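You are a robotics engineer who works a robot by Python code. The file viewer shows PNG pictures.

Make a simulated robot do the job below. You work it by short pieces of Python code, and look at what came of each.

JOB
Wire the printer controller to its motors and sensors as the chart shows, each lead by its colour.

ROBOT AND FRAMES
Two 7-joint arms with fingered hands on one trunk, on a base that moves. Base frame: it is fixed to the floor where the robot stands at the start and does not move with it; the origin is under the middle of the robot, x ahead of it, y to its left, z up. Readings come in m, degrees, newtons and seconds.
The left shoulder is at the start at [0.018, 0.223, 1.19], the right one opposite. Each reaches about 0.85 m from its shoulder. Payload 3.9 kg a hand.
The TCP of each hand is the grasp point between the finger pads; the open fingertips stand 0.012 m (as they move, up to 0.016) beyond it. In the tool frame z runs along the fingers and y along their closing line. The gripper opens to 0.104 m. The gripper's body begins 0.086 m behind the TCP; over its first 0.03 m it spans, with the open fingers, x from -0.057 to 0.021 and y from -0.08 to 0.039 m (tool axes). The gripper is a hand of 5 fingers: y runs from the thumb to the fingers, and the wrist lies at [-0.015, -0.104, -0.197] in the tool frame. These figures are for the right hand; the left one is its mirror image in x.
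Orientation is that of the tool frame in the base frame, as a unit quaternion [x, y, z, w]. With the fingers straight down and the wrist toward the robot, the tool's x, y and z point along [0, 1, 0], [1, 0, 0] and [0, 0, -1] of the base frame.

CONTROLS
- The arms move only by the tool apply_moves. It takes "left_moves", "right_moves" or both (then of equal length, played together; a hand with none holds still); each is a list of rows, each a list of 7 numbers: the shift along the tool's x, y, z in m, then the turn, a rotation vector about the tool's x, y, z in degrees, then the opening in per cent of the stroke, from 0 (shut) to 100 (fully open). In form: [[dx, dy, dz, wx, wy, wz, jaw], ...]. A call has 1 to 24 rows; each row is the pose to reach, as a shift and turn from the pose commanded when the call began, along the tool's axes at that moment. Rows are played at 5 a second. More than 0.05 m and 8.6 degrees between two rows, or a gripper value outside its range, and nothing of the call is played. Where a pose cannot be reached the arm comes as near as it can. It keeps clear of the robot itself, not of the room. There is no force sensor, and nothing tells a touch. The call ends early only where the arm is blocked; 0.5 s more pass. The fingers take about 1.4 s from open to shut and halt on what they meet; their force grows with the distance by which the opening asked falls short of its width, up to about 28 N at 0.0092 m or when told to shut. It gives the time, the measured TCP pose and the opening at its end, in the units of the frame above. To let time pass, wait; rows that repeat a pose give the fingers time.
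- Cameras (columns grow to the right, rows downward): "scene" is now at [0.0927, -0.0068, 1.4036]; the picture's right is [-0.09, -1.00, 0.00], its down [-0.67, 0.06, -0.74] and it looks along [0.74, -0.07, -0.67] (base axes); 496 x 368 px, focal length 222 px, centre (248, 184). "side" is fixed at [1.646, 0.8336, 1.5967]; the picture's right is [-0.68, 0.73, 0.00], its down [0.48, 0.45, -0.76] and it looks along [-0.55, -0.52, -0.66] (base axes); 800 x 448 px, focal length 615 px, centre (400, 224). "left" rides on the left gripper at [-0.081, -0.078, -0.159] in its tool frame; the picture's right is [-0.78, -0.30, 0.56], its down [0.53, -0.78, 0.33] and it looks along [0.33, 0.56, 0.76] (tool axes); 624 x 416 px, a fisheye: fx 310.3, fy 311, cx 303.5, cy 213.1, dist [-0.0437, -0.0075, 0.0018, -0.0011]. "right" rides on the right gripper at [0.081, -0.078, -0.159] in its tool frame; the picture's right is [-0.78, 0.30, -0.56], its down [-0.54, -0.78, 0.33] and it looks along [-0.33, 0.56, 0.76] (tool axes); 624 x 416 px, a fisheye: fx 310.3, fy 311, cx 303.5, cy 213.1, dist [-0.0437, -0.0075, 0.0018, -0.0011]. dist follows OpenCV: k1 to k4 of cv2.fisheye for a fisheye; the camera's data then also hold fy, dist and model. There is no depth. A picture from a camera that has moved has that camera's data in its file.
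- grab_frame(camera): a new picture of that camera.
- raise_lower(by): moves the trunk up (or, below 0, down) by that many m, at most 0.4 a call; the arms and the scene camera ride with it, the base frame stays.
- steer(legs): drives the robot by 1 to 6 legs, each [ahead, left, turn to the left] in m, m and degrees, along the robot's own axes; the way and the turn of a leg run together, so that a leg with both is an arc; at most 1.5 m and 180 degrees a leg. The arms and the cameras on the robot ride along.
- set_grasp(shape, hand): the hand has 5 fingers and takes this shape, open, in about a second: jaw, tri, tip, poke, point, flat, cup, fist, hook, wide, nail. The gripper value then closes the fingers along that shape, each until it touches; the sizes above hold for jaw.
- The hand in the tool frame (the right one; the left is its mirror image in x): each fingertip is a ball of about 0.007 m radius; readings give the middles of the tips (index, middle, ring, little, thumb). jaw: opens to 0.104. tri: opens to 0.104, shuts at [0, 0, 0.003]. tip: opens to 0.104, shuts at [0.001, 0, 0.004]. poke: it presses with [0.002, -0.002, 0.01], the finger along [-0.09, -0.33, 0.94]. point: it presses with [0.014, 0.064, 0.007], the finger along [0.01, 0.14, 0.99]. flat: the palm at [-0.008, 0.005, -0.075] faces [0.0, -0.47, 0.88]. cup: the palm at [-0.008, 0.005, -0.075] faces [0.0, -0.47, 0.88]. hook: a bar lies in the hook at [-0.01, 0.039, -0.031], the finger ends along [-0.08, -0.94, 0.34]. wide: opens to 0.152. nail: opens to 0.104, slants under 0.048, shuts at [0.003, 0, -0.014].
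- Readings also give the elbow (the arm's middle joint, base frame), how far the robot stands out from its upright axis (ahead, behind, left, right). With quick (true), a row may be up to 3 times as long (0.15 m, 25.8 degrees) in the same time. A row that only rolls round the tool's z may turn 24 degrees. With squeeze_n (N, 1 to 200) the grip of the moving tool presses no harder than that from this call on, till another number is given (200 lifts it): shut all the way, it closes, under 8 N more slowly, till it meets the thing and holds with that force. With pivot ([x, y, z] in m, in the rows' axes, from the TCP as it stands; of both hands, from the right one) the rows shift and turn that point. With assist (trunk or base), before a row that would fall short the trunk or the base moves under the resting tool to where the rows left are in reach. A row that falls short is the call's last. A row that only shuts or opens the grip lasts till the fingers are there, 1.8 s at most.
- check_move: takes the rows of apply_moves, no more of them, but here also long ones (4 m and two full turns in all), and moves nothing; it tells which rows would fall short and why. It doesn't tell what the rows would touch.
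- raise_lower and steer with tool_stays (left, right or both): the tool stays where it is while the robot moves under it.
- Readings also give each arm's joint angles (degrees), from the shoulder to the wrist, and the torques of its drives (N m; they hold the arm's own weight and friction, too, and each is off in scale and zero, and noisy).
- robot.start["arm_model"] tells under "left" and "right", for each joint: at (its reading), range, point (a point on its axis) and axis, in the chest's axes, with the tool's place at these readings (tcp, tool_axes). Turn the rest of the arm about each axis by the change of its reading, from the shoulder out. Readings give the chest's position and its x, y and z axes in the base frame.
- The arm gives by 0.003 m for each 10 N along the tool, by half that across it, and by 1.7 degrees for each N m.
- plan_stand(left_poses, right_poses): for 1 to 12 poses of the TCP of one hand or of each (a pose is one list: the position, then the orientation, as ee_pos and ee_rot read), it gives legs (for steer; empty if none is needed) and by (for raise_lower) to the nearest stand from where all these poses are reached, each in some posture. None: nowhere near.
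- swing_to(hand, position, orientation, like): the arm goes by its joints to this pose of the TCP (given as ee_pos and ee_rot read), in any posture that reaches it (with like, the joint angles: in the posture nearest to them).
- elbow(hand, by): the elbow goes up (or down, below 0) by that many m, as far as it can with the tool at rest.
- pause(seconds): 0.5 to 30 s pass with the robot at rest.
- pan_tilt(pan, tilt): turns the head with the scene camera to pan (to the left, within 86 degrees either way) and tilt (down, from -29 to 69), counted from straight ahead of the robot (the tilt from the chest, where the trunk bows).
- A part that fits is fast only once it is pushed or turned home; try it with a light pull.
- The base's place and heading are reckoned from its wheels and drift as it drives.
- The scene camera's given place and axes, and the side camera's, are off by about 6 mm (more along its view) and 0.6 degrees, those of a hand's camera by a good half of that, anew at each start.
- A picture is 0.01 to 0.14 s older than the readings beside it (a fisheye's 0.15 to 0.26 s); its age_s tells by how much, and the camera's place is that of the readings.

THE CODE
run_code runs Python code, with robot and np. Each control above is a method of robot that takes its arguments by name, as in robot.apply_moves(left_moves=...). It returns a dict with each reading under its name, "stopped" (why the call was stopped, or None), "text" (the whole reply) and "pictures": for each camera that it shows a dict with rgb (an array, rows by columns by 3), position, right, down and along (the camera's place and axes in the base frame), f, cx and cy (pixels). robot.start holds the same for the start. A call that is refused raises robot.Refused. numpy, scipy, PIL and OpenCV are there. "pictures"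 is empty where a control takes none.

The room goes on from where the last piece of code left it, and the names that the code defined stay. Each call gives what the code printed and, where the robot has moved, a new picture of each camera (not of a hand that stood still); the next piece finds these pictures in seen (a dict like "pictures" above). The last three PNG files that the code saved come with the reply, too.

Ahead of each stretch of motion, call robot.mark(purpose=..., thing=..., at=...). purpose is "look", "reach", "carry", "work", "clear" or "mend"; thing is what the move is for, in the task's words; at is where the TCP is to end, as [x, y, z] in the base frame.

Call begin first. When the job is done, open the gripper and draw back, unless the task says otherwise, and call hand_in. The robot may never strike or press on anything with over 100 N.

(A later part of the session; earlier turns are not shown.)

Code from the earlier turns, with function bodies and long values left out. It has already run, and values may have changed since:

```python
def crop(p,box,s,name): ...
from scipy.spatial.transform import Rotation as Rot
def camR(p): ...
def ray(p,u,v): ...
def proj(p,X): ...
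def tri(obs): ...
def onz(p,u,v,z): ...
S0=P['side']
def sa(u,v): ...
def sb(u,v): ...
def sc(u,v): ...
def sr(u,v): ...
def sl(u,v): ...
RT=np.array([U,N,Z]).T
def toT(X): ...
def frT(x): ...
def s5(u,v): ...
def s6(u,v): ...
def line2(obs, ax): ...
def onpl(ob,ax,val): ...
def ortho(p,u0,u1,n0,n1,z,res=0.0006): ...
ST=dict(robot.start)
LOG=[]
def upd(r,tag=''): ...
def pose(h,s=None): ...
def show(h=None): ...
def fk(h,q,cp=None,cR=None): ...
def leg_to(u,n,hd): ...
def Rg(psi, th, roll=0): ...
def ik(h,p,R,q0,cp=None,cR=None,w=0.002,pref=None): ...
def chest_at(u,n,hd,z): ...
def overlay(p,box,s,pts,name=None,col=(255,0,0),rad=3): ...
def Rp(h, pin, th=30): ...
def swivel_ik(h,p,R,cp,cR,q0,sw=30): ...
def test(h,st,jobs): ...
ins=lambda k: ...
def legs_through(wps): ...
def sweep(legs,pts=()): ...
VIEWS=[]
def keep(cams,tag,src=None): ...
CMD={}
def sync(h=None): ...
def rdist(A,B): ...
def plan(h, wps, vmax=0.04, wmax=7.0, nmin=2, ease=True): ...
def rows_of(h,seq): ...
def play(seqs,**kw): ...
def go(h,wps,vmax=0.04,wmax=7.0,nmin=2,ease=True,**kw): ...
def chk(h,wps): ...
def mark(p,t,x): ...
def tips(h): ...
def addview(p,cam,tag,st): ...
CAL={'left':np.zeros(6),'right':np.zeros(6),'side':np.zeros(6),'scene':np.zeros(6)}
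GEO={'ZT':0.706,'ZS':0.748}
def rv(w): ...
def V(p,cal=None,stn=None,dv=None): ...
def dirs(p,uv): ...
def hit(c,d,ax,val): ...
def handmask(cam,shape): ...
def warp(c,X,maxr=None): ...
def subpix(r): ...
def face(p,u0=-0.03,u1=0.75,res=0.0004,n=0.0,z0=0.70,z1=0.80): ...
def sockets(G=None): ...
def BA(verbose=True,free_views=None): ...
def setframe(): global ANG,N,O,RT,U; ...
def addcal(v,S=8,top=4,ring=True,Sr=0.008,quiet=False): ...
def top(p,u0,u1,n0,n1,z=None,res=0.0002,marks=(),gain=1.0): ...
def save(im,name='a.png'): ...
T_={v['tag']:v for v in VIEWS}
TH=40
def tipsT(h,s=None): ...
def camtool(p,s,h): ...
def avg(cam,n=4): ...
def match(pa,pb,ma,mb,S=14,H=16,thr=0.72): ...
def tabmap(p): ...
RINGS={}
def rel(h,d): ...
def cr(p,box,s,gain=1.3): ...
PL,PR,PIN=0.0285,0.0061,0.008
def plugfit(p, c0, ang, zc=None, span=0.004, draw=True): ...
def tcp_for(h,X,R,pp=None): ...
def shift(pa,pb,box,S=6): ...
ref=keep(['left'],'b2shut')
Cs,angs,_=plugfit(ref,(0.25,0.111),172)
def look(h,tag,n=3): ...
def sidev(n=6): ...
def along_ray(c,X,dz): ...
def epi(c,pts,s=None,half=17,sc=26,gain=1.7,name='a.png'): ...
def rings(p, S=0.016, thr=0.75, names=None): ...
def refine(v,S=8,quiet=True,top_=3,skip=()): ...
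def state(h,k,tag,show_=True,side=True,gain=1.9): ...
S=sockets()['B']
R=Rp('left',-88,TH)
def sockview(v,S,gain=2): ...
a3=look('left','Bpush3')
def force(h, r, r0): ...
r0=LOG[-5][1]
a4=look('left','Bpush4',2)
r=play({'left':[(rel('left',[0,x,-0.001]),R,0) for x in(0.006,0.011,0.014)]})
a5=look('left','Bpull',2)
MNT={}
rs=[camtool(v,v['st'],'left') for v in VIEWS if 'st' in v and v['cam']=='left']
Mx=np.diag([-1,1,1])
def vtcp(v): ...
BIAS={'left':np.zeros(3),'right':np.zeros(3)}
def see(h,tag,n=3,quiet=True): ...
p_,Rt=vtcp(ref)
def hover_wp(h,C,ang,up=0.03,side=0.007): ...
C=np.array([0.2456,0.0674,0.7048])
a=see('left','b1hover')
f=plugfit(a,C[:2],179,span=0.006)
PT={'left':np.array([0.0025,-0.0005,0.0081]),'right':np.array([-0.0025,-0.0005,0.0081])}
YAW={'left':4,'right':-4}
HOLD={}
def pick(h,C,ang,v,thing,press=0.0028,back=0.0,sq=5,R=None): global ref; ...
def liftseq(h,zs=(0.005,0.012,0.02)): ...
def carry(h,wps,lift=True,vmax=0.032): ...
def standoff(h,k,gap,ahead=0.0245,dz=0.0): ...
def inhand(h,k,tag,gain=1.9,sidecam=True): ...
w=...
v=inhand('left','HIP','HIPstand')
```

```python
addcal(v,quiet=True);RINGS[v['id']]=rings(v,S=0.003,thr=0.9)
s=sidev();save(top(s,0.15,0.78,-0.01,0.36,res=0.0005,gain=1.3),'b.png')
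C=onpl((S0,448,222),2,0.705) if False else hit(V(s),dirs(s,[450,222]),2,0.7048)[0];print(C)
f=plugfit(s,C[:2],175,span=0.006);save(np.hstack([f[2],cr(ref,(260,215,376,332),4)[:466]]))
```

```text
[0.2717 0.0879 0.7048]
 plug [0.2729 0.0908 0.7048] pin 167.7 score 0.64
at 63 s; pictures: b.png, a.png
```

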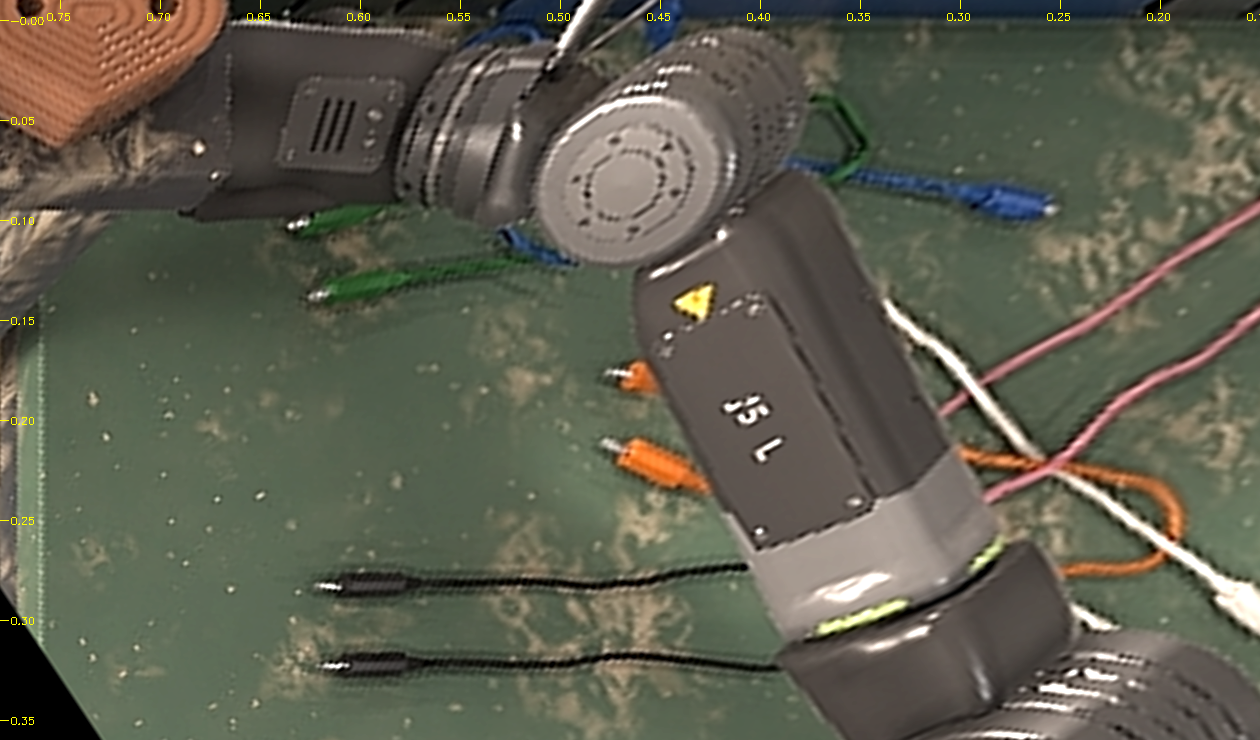

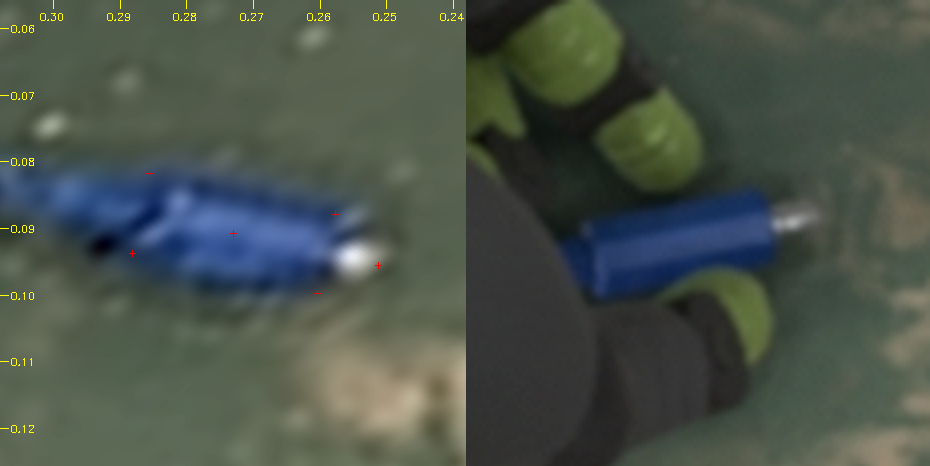

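```python
h='left'
w=[(tcp_for(h,[0.62,0.095,0.775],Rp(h,262,TH)),Rp(h,262,TH),24),(tcp_for(h,[0.42,0.115,0.785],Rp(h,222,TH)),Rp(h,222,TH),26),hover_wp(h,f[0],f[1]+4)]
mark('mend','blue lead, second plug',w[-1][0]);go(h,w);a=see(h,'hover');f=plugfit(a,f[0][:2],f[1],span=0.004)
def gap(h): t=np.array(ST[h+'_fingertips']);return round(float(np.linalg.norm(t[0]-t[4])),4)
def pick(h,C,ang,v,thing,press=0.0012,back=0.0,sq=8,R=None):
    global ref
    R=Rp(h,ang+YAW[h],TH) if R is None else R;d=np.array([np.cos(np.radians(ang)),np.sin(np.radians(ang)),0])
    b=0.7*v['bias']+0.3*BIAS[h];BIAS[h]=b
    p=frT(np.array(C)-d*back-b)-R@PT[h];p[2]=GEO['ZT']+0.0143-b[2]-press
    mark('reach',thing,p)
    r0=LOG[-1][1];seq=plan(h,[(p+[0,0,0.011],R,23),(p,R,20)],vmax=0.012)
    r=play({h:seq+[(p,R,20),(p,R,0),(p,R,0),(p,R,0)]},squeeze_n=sq);print(' force',force(h,r,r0),r[h+'_fingertips'][0],r[h+'_fingertips'][4],'gap',gap(h))
    ref=see(h,'shut',2);HOLD[h]=dict(ref=ref,hp=V(ref)['position'][2]-C[2]+0.001,R=R,ang=ang);return ref
pick(h,f[0],f[1],a,'blue lead, second plug')
save(np.hstack([f[2],cr(ref,(260,215,376,332),4)[:466]]))
```

```text
left T [0.2762 0.0961 0.7373] err mm [-0.4  0.2  0.6] deg 0.16 w 0.028 t 67.4
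 seen TCP [0.275 0.095 0.738] -cmd mm [-1.5 -0.9  1.3] rot [-0.1  0.   0.1] rings 7
 plug [0.2743 0.0909 0.7048] pin 169.2 score 0.55
 left T [0.277  0.0906 0.7108] err mm [-1.5  0.   0. ] deg 0.17 w 0.0147 t 69.9
 force [-0.2  0.8 -1.5] [-0.0019, 0.0118, 0.0033] [-0.0006, -0.0112, 0.0022] gap 0.0231
 seen TCP [0.2765 0.0907 0.7114] -cmd mm [-2.   0.1  0.7] rot [ 0.1 -0.1 -0. ] rings 10
at 70 s; pictures: scene, left, side, a.png
```

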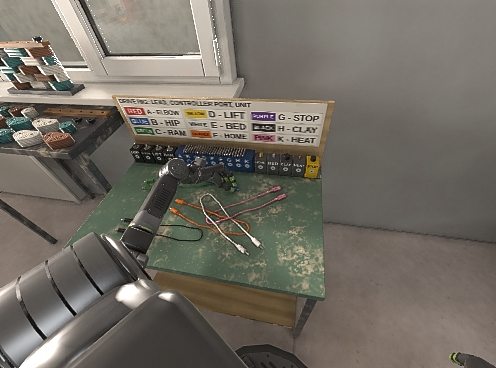

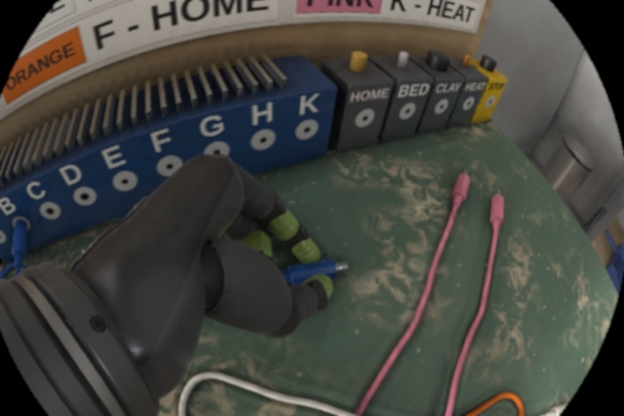

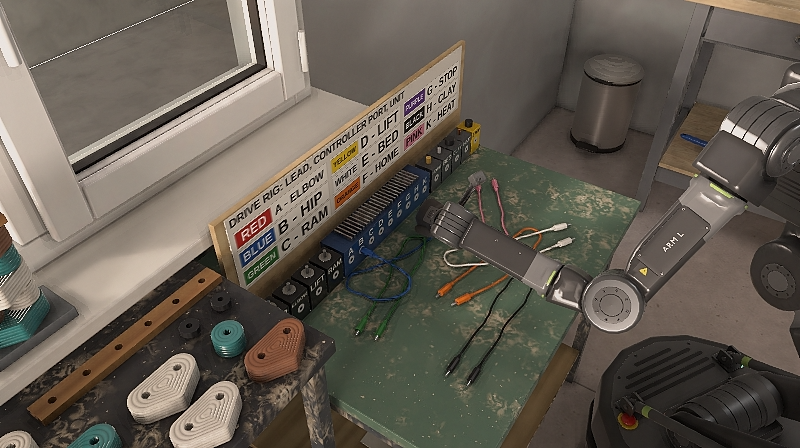

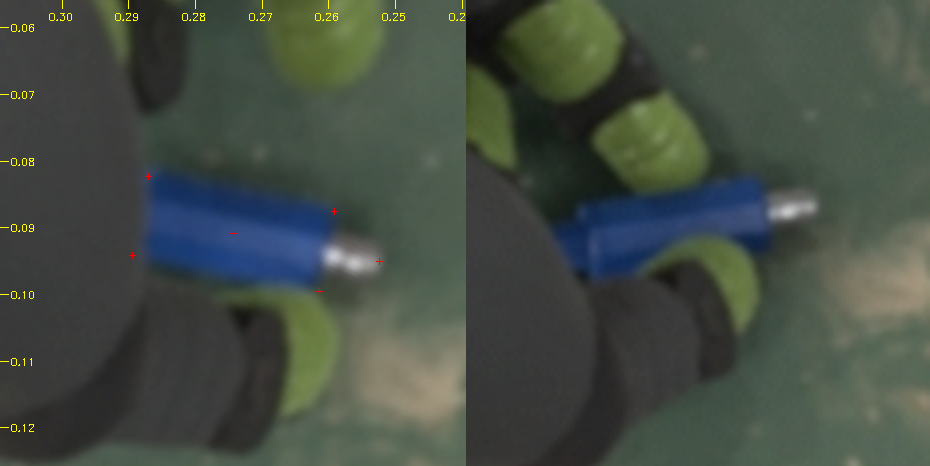

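```python
w=[(tcp_for('left',[0.40,0.135,0.785],Rp('left',222,TH)),Rp('left',222,TH),0),(tcp_for('left',[0.62,0.10,0.775],Rp('left',262,TH)),Rp('left',262,TH),0),standoff('left','HIP',0.012)]
mark('carry','blue lead, second plug to HIP',w[-1][0])
play({h:liftseq(h,(0.004,0.011,0.02,0.03))});print('gap',gap(h));l=look(h,'lift',1)
if gap(h)>0.019:
    carry(h,w,lift=False);print('gap',gap(h));v=inhand(h,'HIP','HIPstand')
    save(np.hstack([cr(x,(270,225,370,325),4,1.6) for x in(ref,l,v)]),'b.png')
```

```text
left T [0.2786 0.0903 0.7406] err mm [ 0.1 -0.3 -0.2] deg 0.17 w 0.0131 t 71.1
gap 0.0216
 left T [0.7137 0.04   0.7473] err mm [-1.3 -1.3  0.7] deg 0.19 w 0.0001 t 76.4
gap 0.0091
 seen TCP [0.7127 0.0396 0.7472] -cmd mm [-2.3 -1.7  0.6] rot [ 0.   0.1 -0.1] rings 2
 socket [0.7137 0.     0.7388] assumed plug z 0.7394 w 0.0001 [-0.0021, 0.0048, 0.0037] [-0.0008, -0.0042, 0.004]
at 78 s; pictures: scene, left, side, a.png, b.png
```

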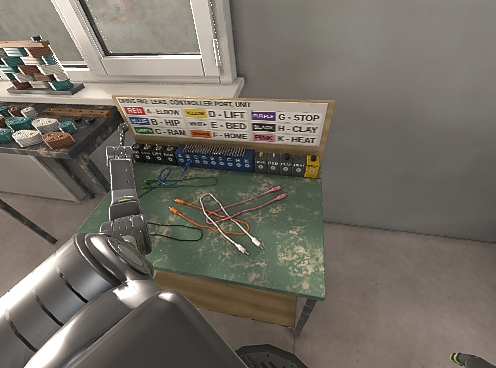

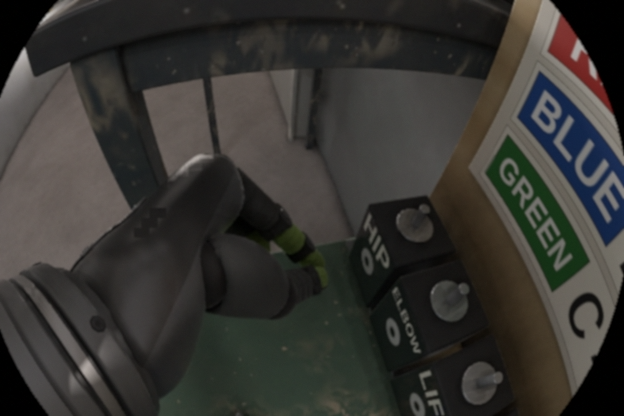

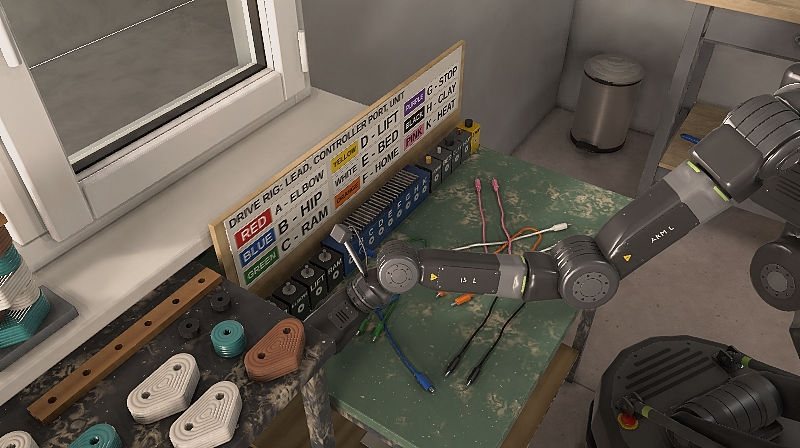

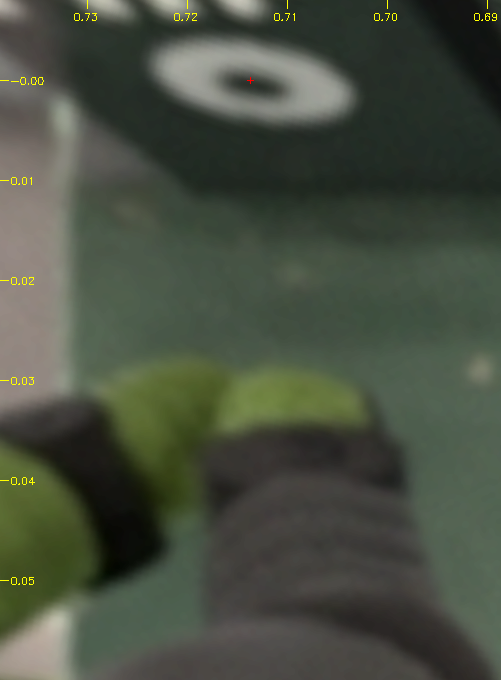

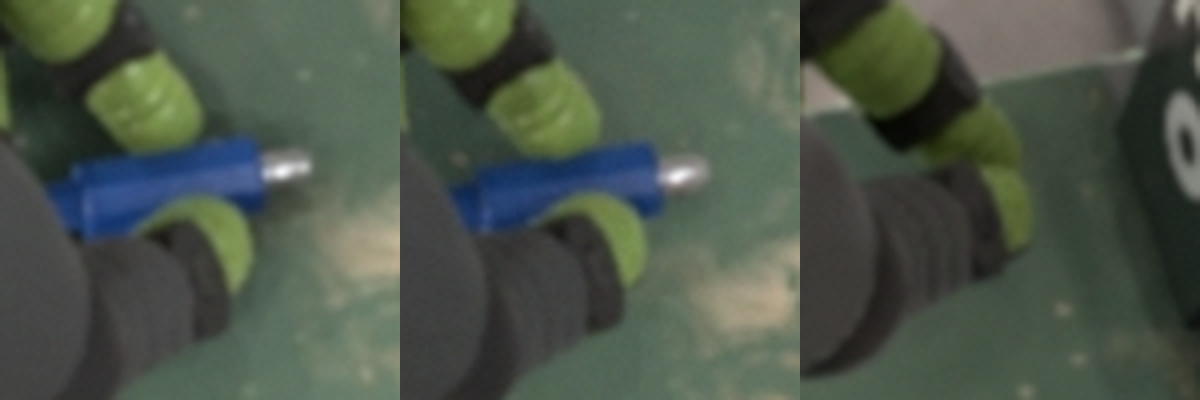

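```python
s=sidev();sc2,_=avg('scene',6)
save(np.hstack([top(s,0.3,0.78,-0.01,0.33,res=0.0005,gain=1.3)[:660],cr(sc2,(125,150,215,216),10,1.4)]))
C=hit(V(s),dirs(s,[424,382]),2,0.7048)[0];print(C);f=plugfit(s,C[:2],60,span=0.006);save(f[2],'b.png')
```

```text
[0.653  0.2596 0.7048]
 plug [0.653  0.2602 0.7048] pin 73.0 score 0.54
at 78 s; pictures: a.png, b.png
```

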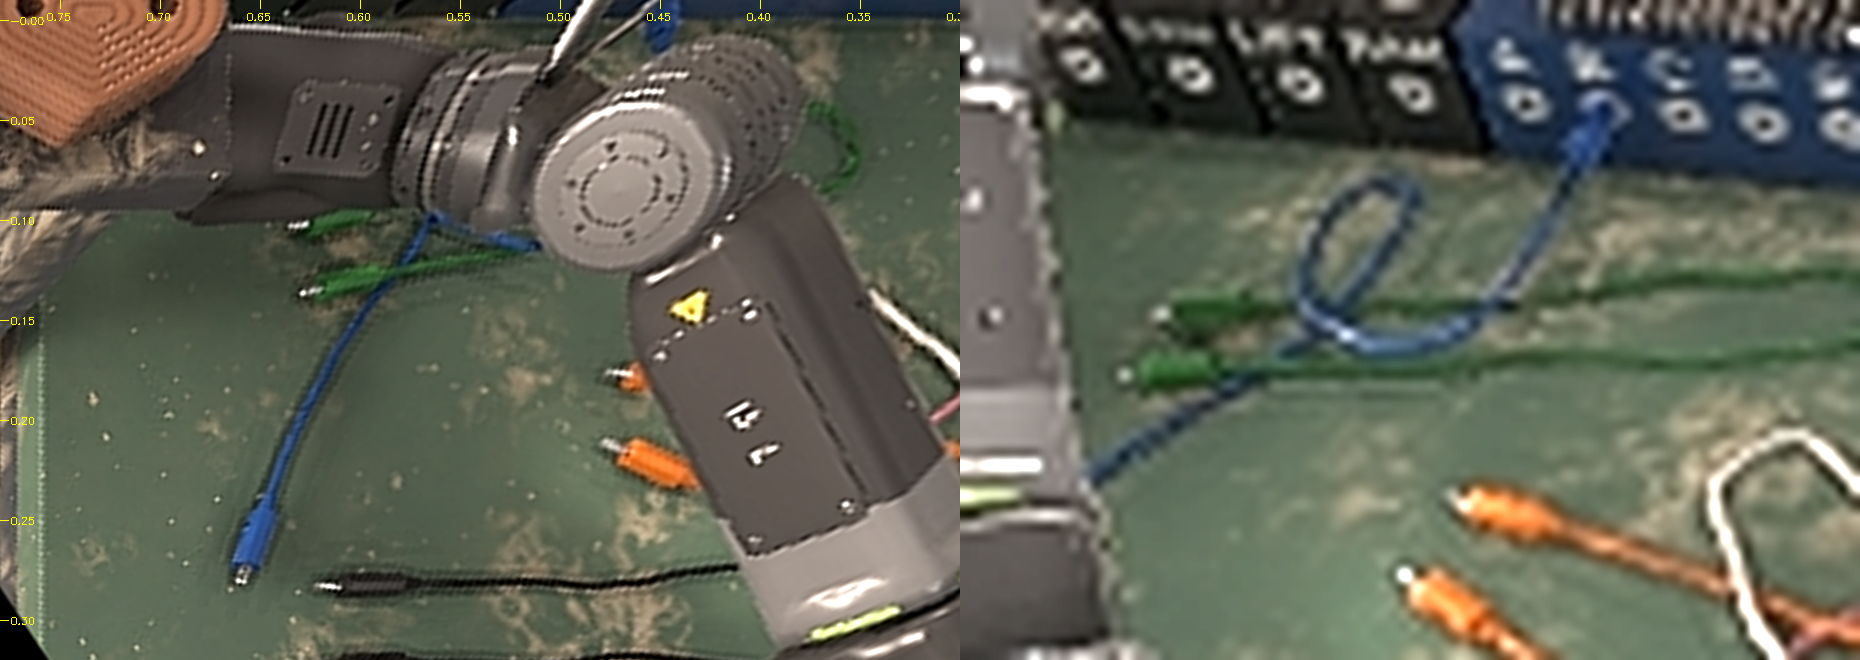

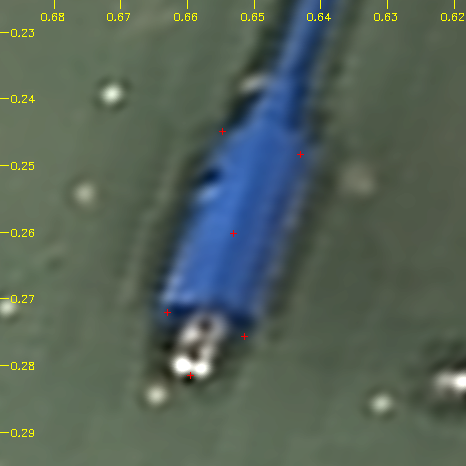

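```python
KIND={'barrel':(0.0285,0.0061,0.0085),'jack':(0.026,0.0066,0.014)}
def kind(k):
    global PL,PR,PIN;PL,PR,PIN=KIND[k]
kind('jack');f=plugfit(T_['L0'],(0.119,0.073),-147,zc=GEO['ZT']+PR)
w=[(tcp_for(h,[0.66,0.10,0.78],Rp(h,268,TH)),Rp(h,268,TH),24),(tcp_for(h,[0.48,0.13,0.82],Rp(h,250,TH)),Rp(h,250,TH),26),(tcp_for(h,[0.2,0.10,0.79],Rp(h,225,TH)),Rp(h,225,TH),26),hover_wp(h,f[0],f[1]+4)]
chk(h,w);mark('reach','pink lead, first plug',w[-1][0]);go(h,w,vmax=0.045);a=see(h,'hover');f2=plugfit(a,f[0][:2],f[1],zc=GEO['ZT']+PR);save(np.hstack([f[2],f2[2]]));show(h)
s=sidev();save(top(s,0.3,0.78,-0.01,0.36,res=0.0006,gain=1.3),'b.png')
```

```text
plug [0.1181 0.0719 0.7054] pin -145.8 score 0.41
every row is in reach
 left T [0.1173 0.0809 0.7355] err mm [-0.4  1.8 -1.5] deg 0.16 w 0.027 t 82.5
 seen TCP [0.116  0.0795 0.7369] -cmd mm [-1.8  0.5 -0.1] rot [ 0.1 -0.1  0.1] rings 13
 plug [0.1169 0.0712 0.7054] pin -147.5 score 0.51
left T [0.1173 0.0809 0.7355] w 0.027 q [11.8, 12.7, 6.7, 106.7, -8.9, -65.5, 79.9] elb [0.2878 0.5028 0.7777]
base [0.0792 0.7335] -120.5 chest [0.0775 0.7304 1.0983] stop None t 82.5
at 83 s; pictures: scene, left, side, a.png, b.png
```

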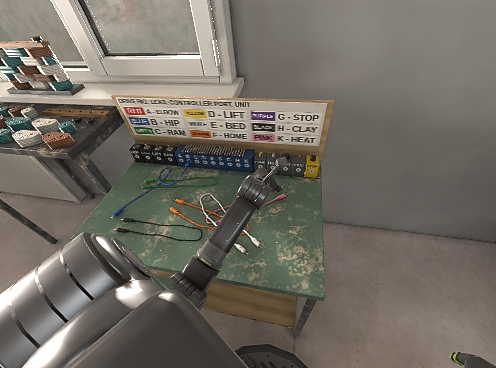

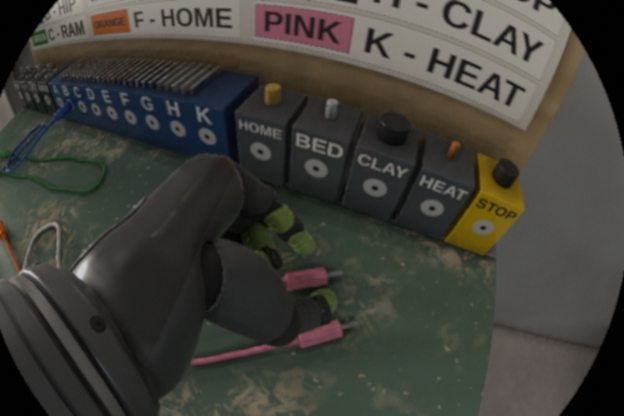

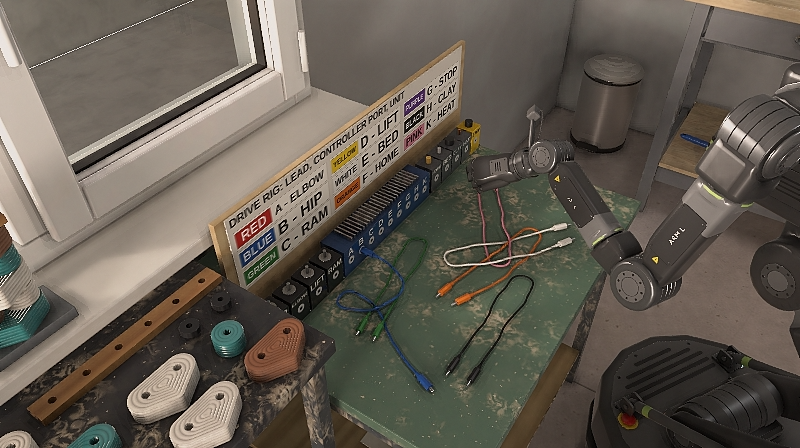

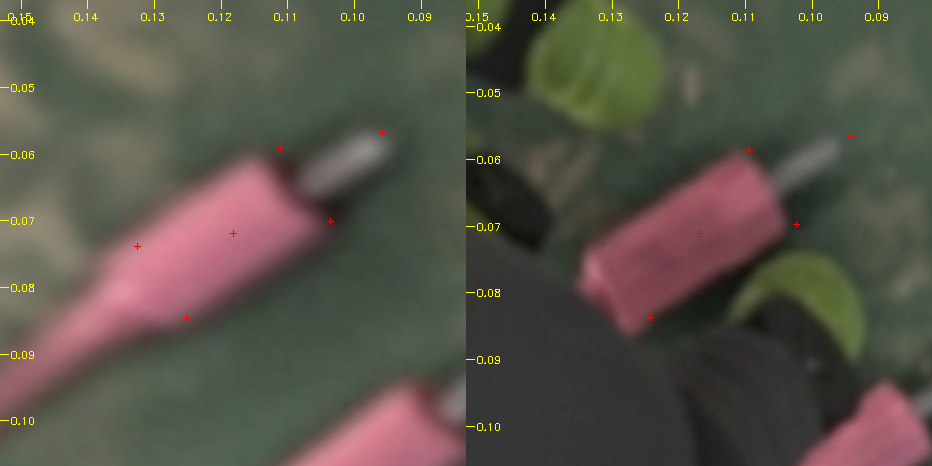

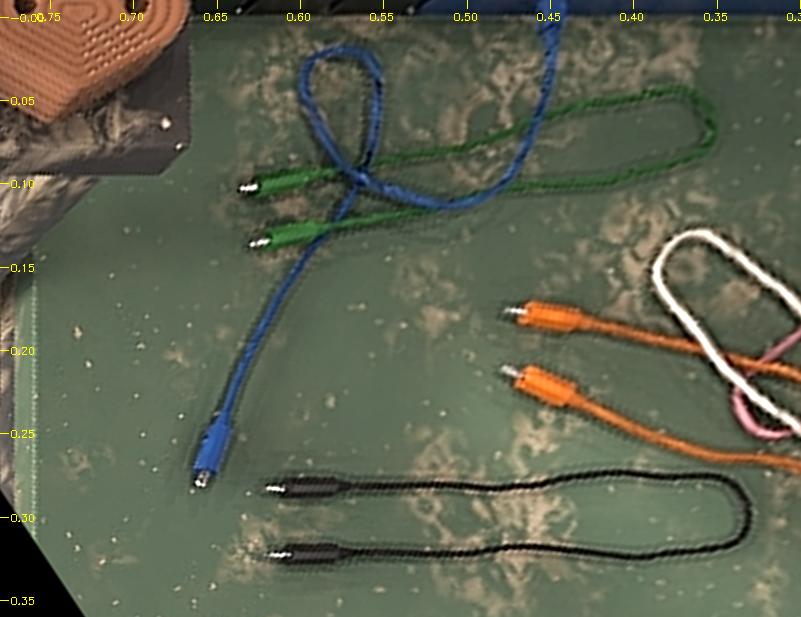

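```python
KIND['jack']=(0.0285,0.0061,0.0135);kind('jack');f=plugfit(a,(0.1184,0.0718),-147.7,span=0.001)
def pick(h,C,ang,v,thing,zt=0.0118,back=0.0,sq=12,R=None):
    global ref
    R=Rp(h,ang+YAW[h],TH) if R is None else R;d=np.array([np.cos(np.radians(ang)),np.sin(np.radians(ang)),0])
    b=0.6*v['bias']+0.4*BIAS[h];BIAS[h]=b
    p=frT(np.array(C)-d*back-b)-R@PT[h];p[2]=GEO['ZT']+zt-b[2]
    mark('reach',thing,p)
    r0=LOG[-1][1];seq=plan(h,[(p+[0,0,0.013],R,22),(p+[0,0,0.0015],R,18)],vmax=0.012)
    r=play({h:seq+[(p,R,13),(p,R,0),(p,R,0)]},squeeze_n=sq);print(' force',force(h,r,r0),r[h+'_fingertips'][0],r[h+'_fingertips'][4],'gap',gap(h))
    ref=see(h,'shut',2);HOLD[h]=dict(ref=ref,hp=V(ref)['position'][2]-C[2]+0.001,R=R,ang=ang);return ref
def lift(h,thing,to):
    mark('carry',thing,to);play({h:liftseq(h,(0.004,0.011,0.02,0.028))});print(' gap',gap(h));return look(h,'lift',1)
YAW['left']=2
pick(h,f[0],f[1],a,'pink lead, first plug');so=standoff(h,'K',0.012,ahead=0.028)
l=lift(h,'pink lead, first plug to port K',so[0])
save(np.hstack([cr(x,(270,225,370,325),4,1.6) for x in(ref,l)]))
```

```text
plug [0.118  0.0719 0.7048] pin -147.7 score 0.45
 left T [0.1209 0.0723 0.7106] err mm [-1.6 -0.9  0.4] deg 0.25 w 0.0141 t 84.9
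 force [-0.3 -1.1 -2.6] [-0.0011, 0.0091, 0.0025] [-0.001, -0.0115, 0.0018] gap 0.0206
 seen TCP [0.1215 0.0736 0.7113] -cmd mm [-0.9  0.4  1.1] rot [-0.2  0.   0.2] rings 14
 left T [0.1215 0.0738 0.7371] err mm [-1.   0.6 -1.1] deg 0.16 w 0.0128 t 86.1
 gap 0.0214
at 86 s; pictures: scene, left, side, a.png
```

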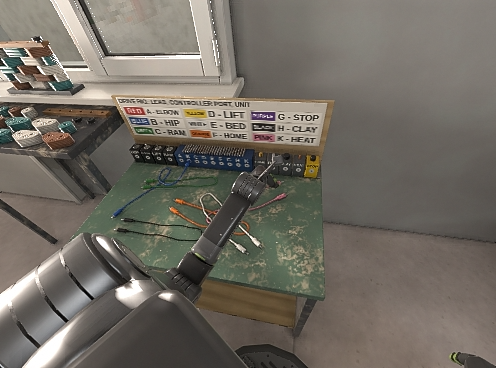

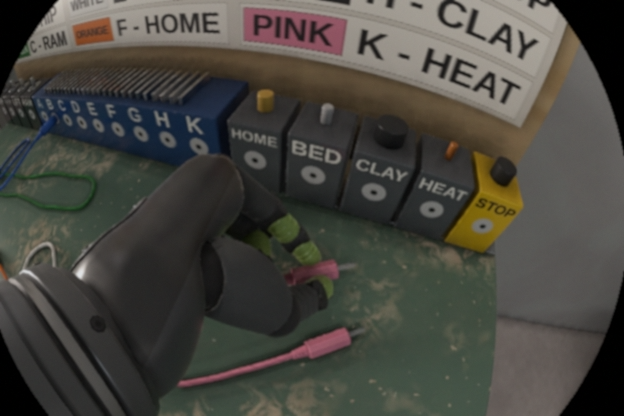

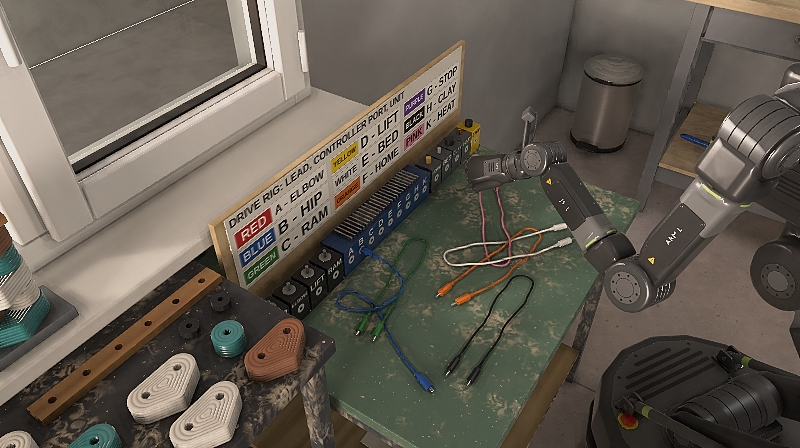

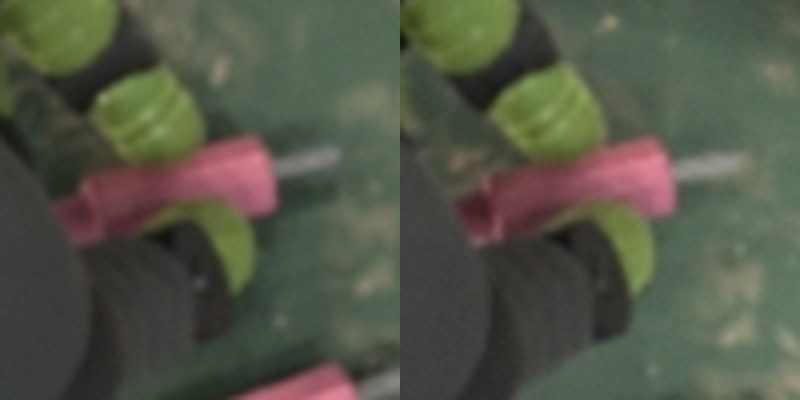

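```python
w=[(tcp_for(h,[0.19,0.075,0.748],Rp(h,248,TH)),Rp(h,248,TH),0),so]
carry(h,w,lift=False,vmax=0.025);print('gap',gap(h));v=inhand(h,'K','Kstand')
def auto_tip(h,front,tipn=None):
    # front = (u,n) of the body's front centre and tip = (u,n) of the pin end, read in the top view at the assumed height
    pass
s=sidev();q=proj(V(s),sockets()['K']+[0,0.015,0]).astype(int);save(cr(s,(q[0]-17,q[1]-17,q[0]+17,q[1]+17),18,1.7),'b.png')
```

```text
left T [0.2401 0.0438 0.747 ] err mm [-1.4 -0.4 -0.4] deg 0.32 w 0.0128 t 88.8
gap 0.0214
 seen TCP [0.2405 0.0447 0.7474] -cmd mm [-1.   0.5 -0. ] rot [ 0.  -0.2 -0.2] rings 11
 socket [0.2396 0.     0.7388] assumed plug z 0.7399 w 0.0128 [-0.0009, 0.0099, 0.0028] [-0.001, -0.0115, 0.0018]
at 89 s; pictures: scene, left, side, a.png, b.png
```

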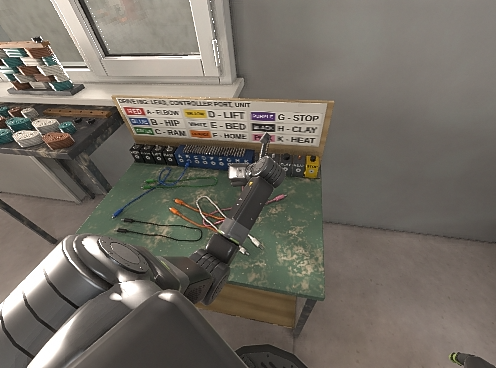

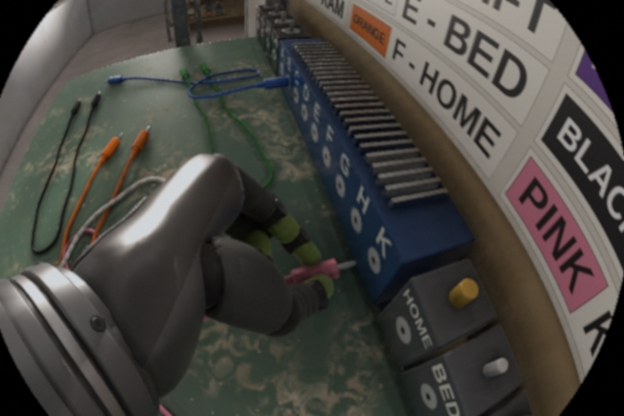

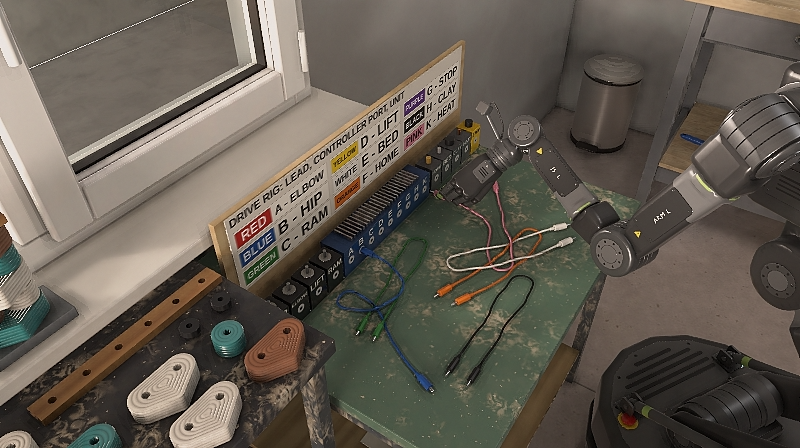

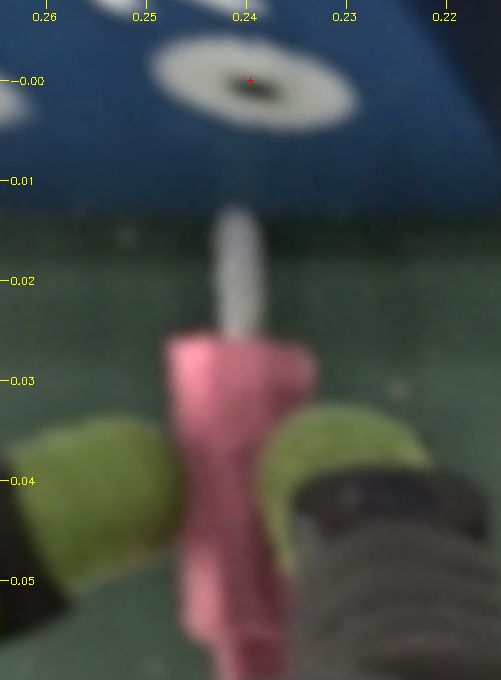

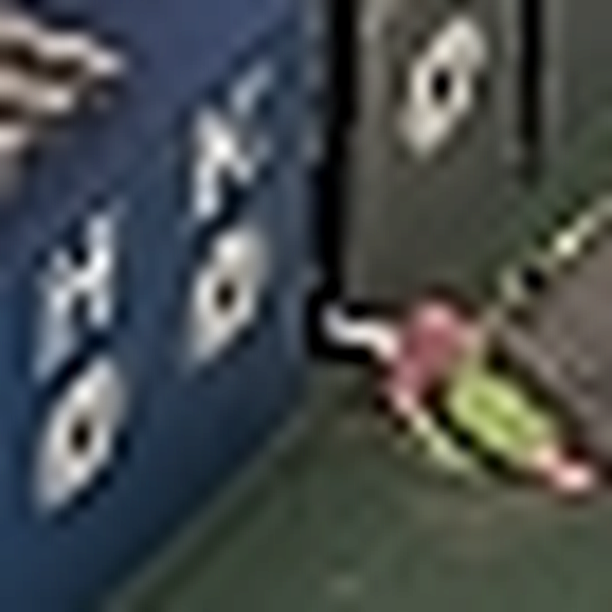

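```python
def setpin(h,tp,bs,showe=True):
    H=HOLD[h];u1,n0=H['org'];c=V(H['v'])
    H['tip']=np.array([u1-tp[0]*1e-4,n0+tp[1]*1e-4,H['zc']]);H['base']=np.array([u1-bs[0]*1e-4,n0+bs[1]*1e-4,H['zc']])
    if showe: epi(c,[H['tip'],H['base']],half=13,sc=26)
setpin(h,(237,208),(242,340))
```

```text
at 89 s; pictures: a.png
```

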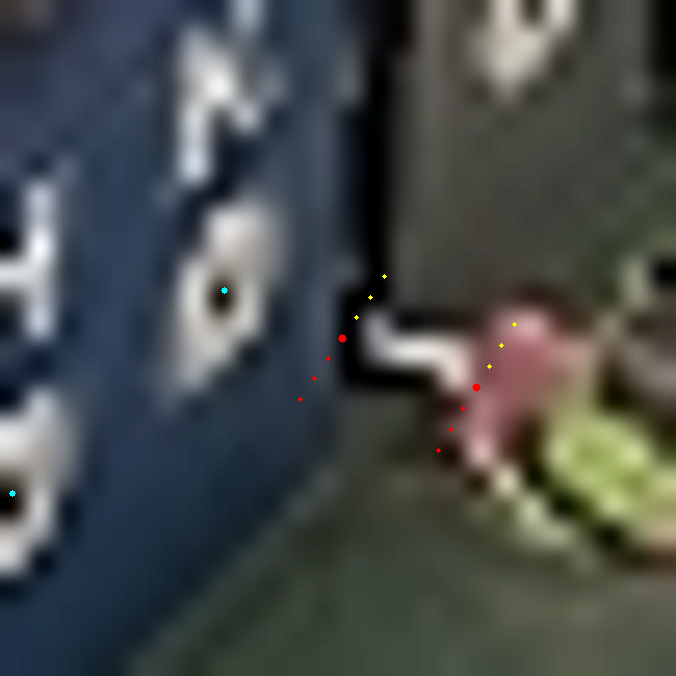

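```python
def fixpin(h,dz,dzb=None):
    H=HOLD[h];c=V(H['v']);T=along_ray(c,H['tip'],dz/1000);B=along_ray(c,H['base'],(dz if dzb is None else dzb)/1000)
    H['tipc']=(T-c['position'])@c['R'];H['basec']=(B-c['position'])@c['R'];H['e']=T-sockets()[H['k']];print(' tip-socket',(H['e']*1000).round(1))
def track(h,tag):
    H=HOLD[h];v=see(h,tag);c=V(v);H['v']=v;H['e']=c['position']+c['R']@H['tipc']-sockets()[H['k']];H['b']=c['position']+c['R']@H['basec'];print(' tip-socket',(H['e']*1000).round(1));return v
def sview(h,gain=1.9):
    H=HOLD[h];S=sockets()[H['k']];T=S+H['e']
    return top(H['v'],S[0]-0.02,S[0]+0.02,-0.008,0.05,z=S[2],res=0.0001,gain=gain,marks=[S,T,H['b']])[:570,:398]
def approach(h,thing,g=0.003):
    H=HOLD[h];R=CMD[h][1];d=np.array([0,g,0])-H['e'];mark('carry',thing,rel(h,d))
    H['r0']=play({h:[(rel(h,d*[a_,b_,a_]),R,0) for a_,b_ in((.6,.35),(.95,.75),(1,1))]});return track(h,'near')
def enter(h,thing,depth=0.005):
    H=HOLD[h];R=CMD[h][1];e=H['e'];d=np.array([0,-depth,0])-e;mark('work',thing,rel(h,d))
    ns=np.linspace(0,d[1],4)[1:];r=play({h:[(rel(h,[d[0],min(0,0.002-e[1]),d[2]]),R,0)]+[(rel(h,[d[0],x,d[2]]),R,0) for x in ns if x<0.002-e[1]-0.0005]})
    H['F']=force(h,r,H['r0']);print(' force',H['F'],'gap',gap(h));return track(h,'in')
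fixpin(h,0.8);approach(h,'pink lead, first plug to port K');i1=sview(h)
enter(h,'pink lead, first plug into port K');save(np.hstack([i1,sview(h)]))
```

```text
tip-socket [ 0.9 13.1  1.9]
 left T [0.2397 0.0341 0.7456] err mm [-0.8  0.1  0.1] deg 0.32 w 0.0128 t 89.8
 seen TCP [0.2396 0.0359 0.7447] -cmd mm [-0.9  1.8 -0.8] rot [ 0.1 -0.4 -0.2] rings 9
 tip-socket [ 0.1  4.4 -0.8]
 left T [0.2397 0.0254 0.7459] err mm [-0.7  0.7 -0.4] deg 0.42 w 0.0121 t 91.1
 force [ 0.  -3.2  0.2] gap 0.0214
 seen TCP [0.2397 0.0262 0.7452] -cmd mm [-0.7  1.5 -1. ] rot [ 0.1 -0.4 -0.1] rings 8
 tip-socket [ 0.2 -5.3 -0.3]
at 91 s; pictures: scene, left, side, a.png
```

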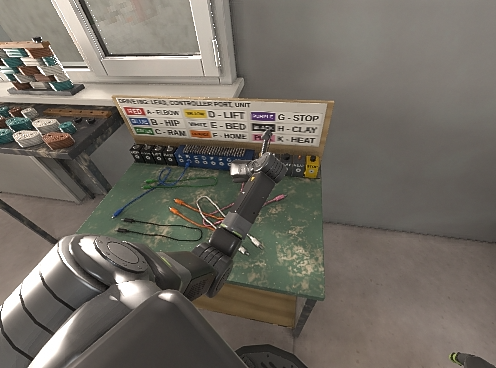

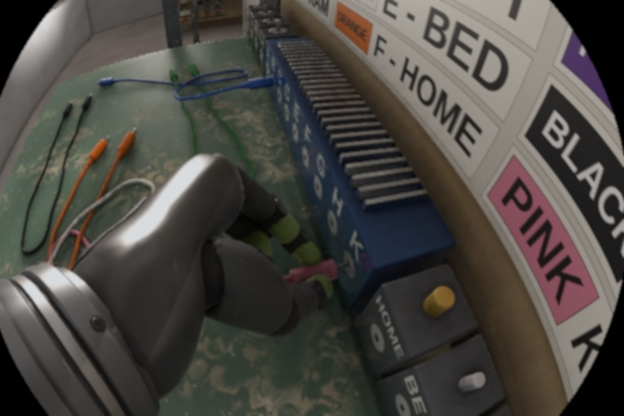

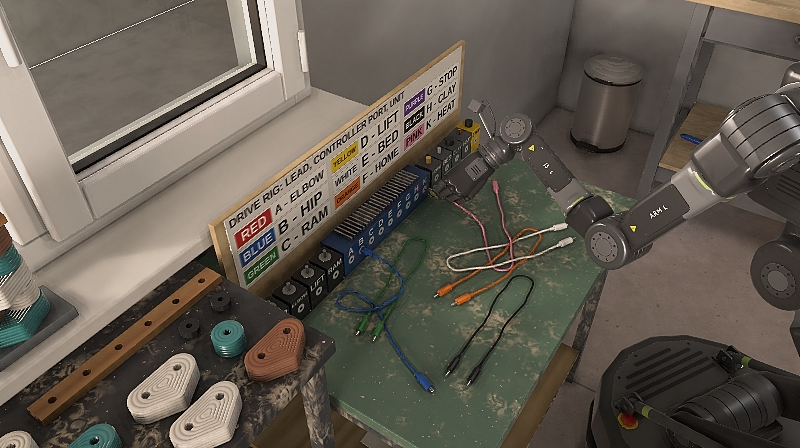

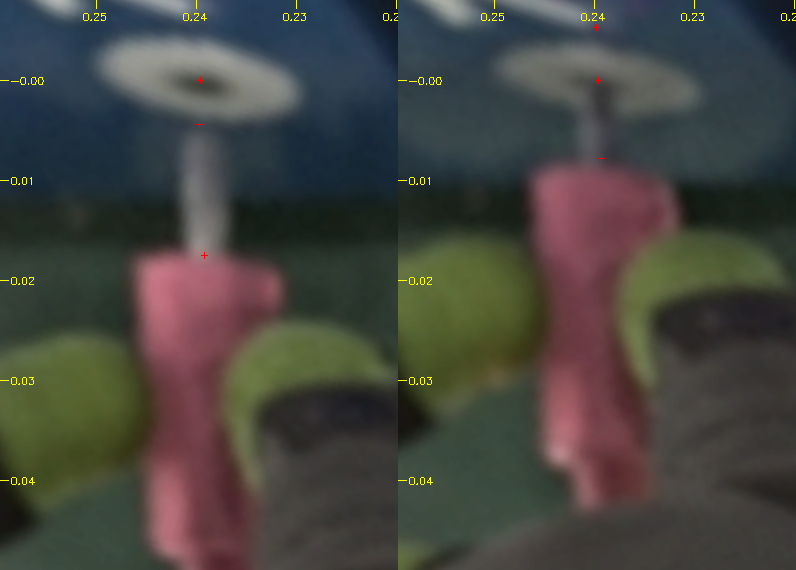

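```python
def push(h,dn,du=0,dz=0,step=0.003,**kw):
    H=HOLD[h];R=CMD[h][1];n=max(1,int(np.ceil(abs(dn)/step)));d=np.array([du,-dn,dz])
    r=play({h:[(rel(h,d*(i+1)/n),R,0) for i in range(n)]},**kw);H['F']=force(h,r,H['r0']);print(' force',H['F'],'gap',gap(h),r[h+'_fingertips'][0],r[h+'_fingertips'][4]);return track(h,'push')
i1=sview(h);push(h,0.009,squeeze_n=18);save(np.hstack([i1,sview(h)]))
```

```text
left T [0.2396 0.0154 0.7496] err mm [-0.8 -0.3  3.3] deg 0.48 w 0.007 t 92.3
 force [ 0.1 -1.3 -1.9] gap 0.0133 [-0.0015, 0.007, 0.0022] [-0.0017, -0.0062, 0.001]
 seen TCP [0.2394 0.017  0.7481] -cmd mm [-1.   1.3  1.8] rot [-0.1 -0.3 -0.2] rings 4
 tip-socket [ -0.2 -14.6   2.7]
at 92 s; pictures: scene, left, side, a.png
```

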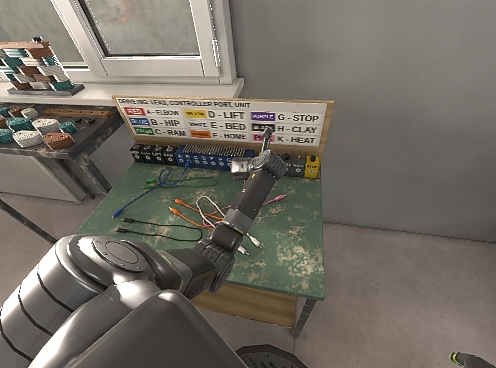

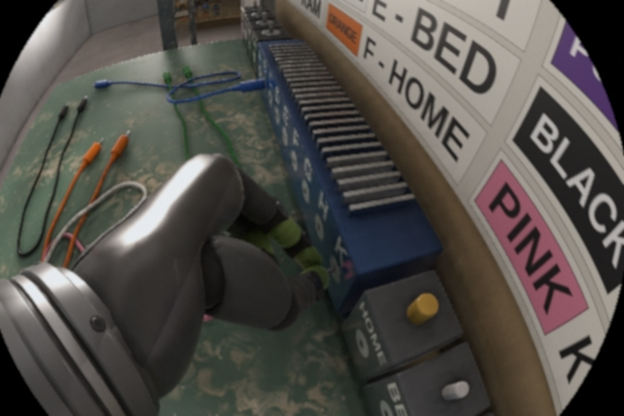

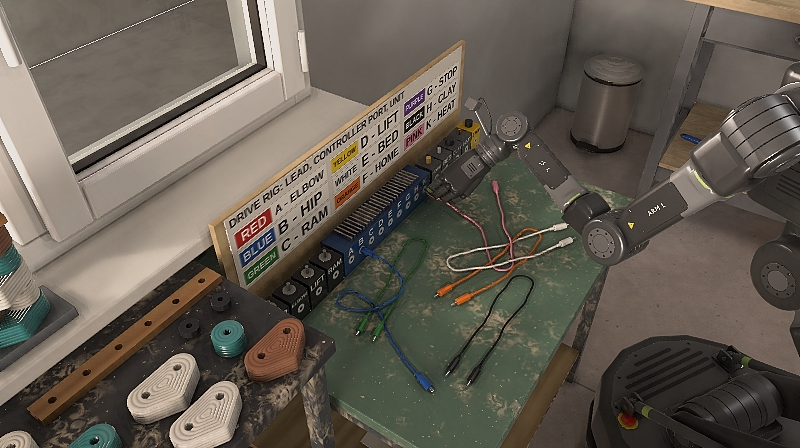

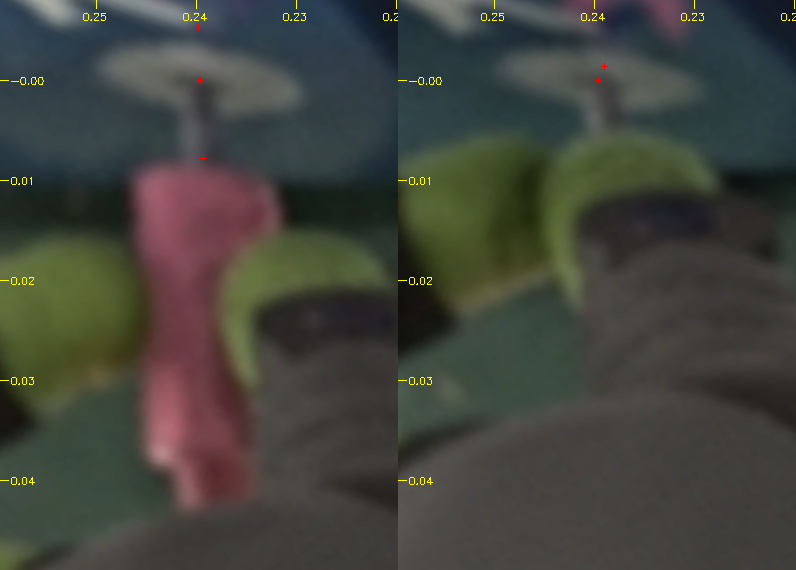

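```python
R=CMD[h][1];mark('mend','pink lead, first plug',rel(h,[0,0.013,-0.003]))
play({h:[(rel(h,[0,0.001,0.003]),R,20),(rel(h,[0,0.007,0.003]),R,22),(rel(h,[0,0.013,0.0]),R,22),(rel(h,[0,0.013,-0.003]),R,22)]})
v=track(h,'open');S=sockets()['K'];s=sidev()
save(np.hstack([top(x,S[0]-0.025,S[0]+0.025,-0.008,0.055,z=S[2],res=0.0001,gain=1.8,marks=[S,S+[0,.01,0],S+[0,.0385,0]])[:620] for x in(v,s)]))
```

```text
left T [0.2392 0.0291 0.7427] err mm [-1.2  0.4 -0.6] deg 0.56 w 0.0231 t 93.5
 seen TCP [0.2395 0.0292 0.7439] -cmd mm [-0.9  0.5  0.7] rot [-0.1 -0.3 -0.2] rings 8
 tip-socket [-0.  -2.4 -1.5]
at 94 s; pictures: scene, left, side, a.png
```

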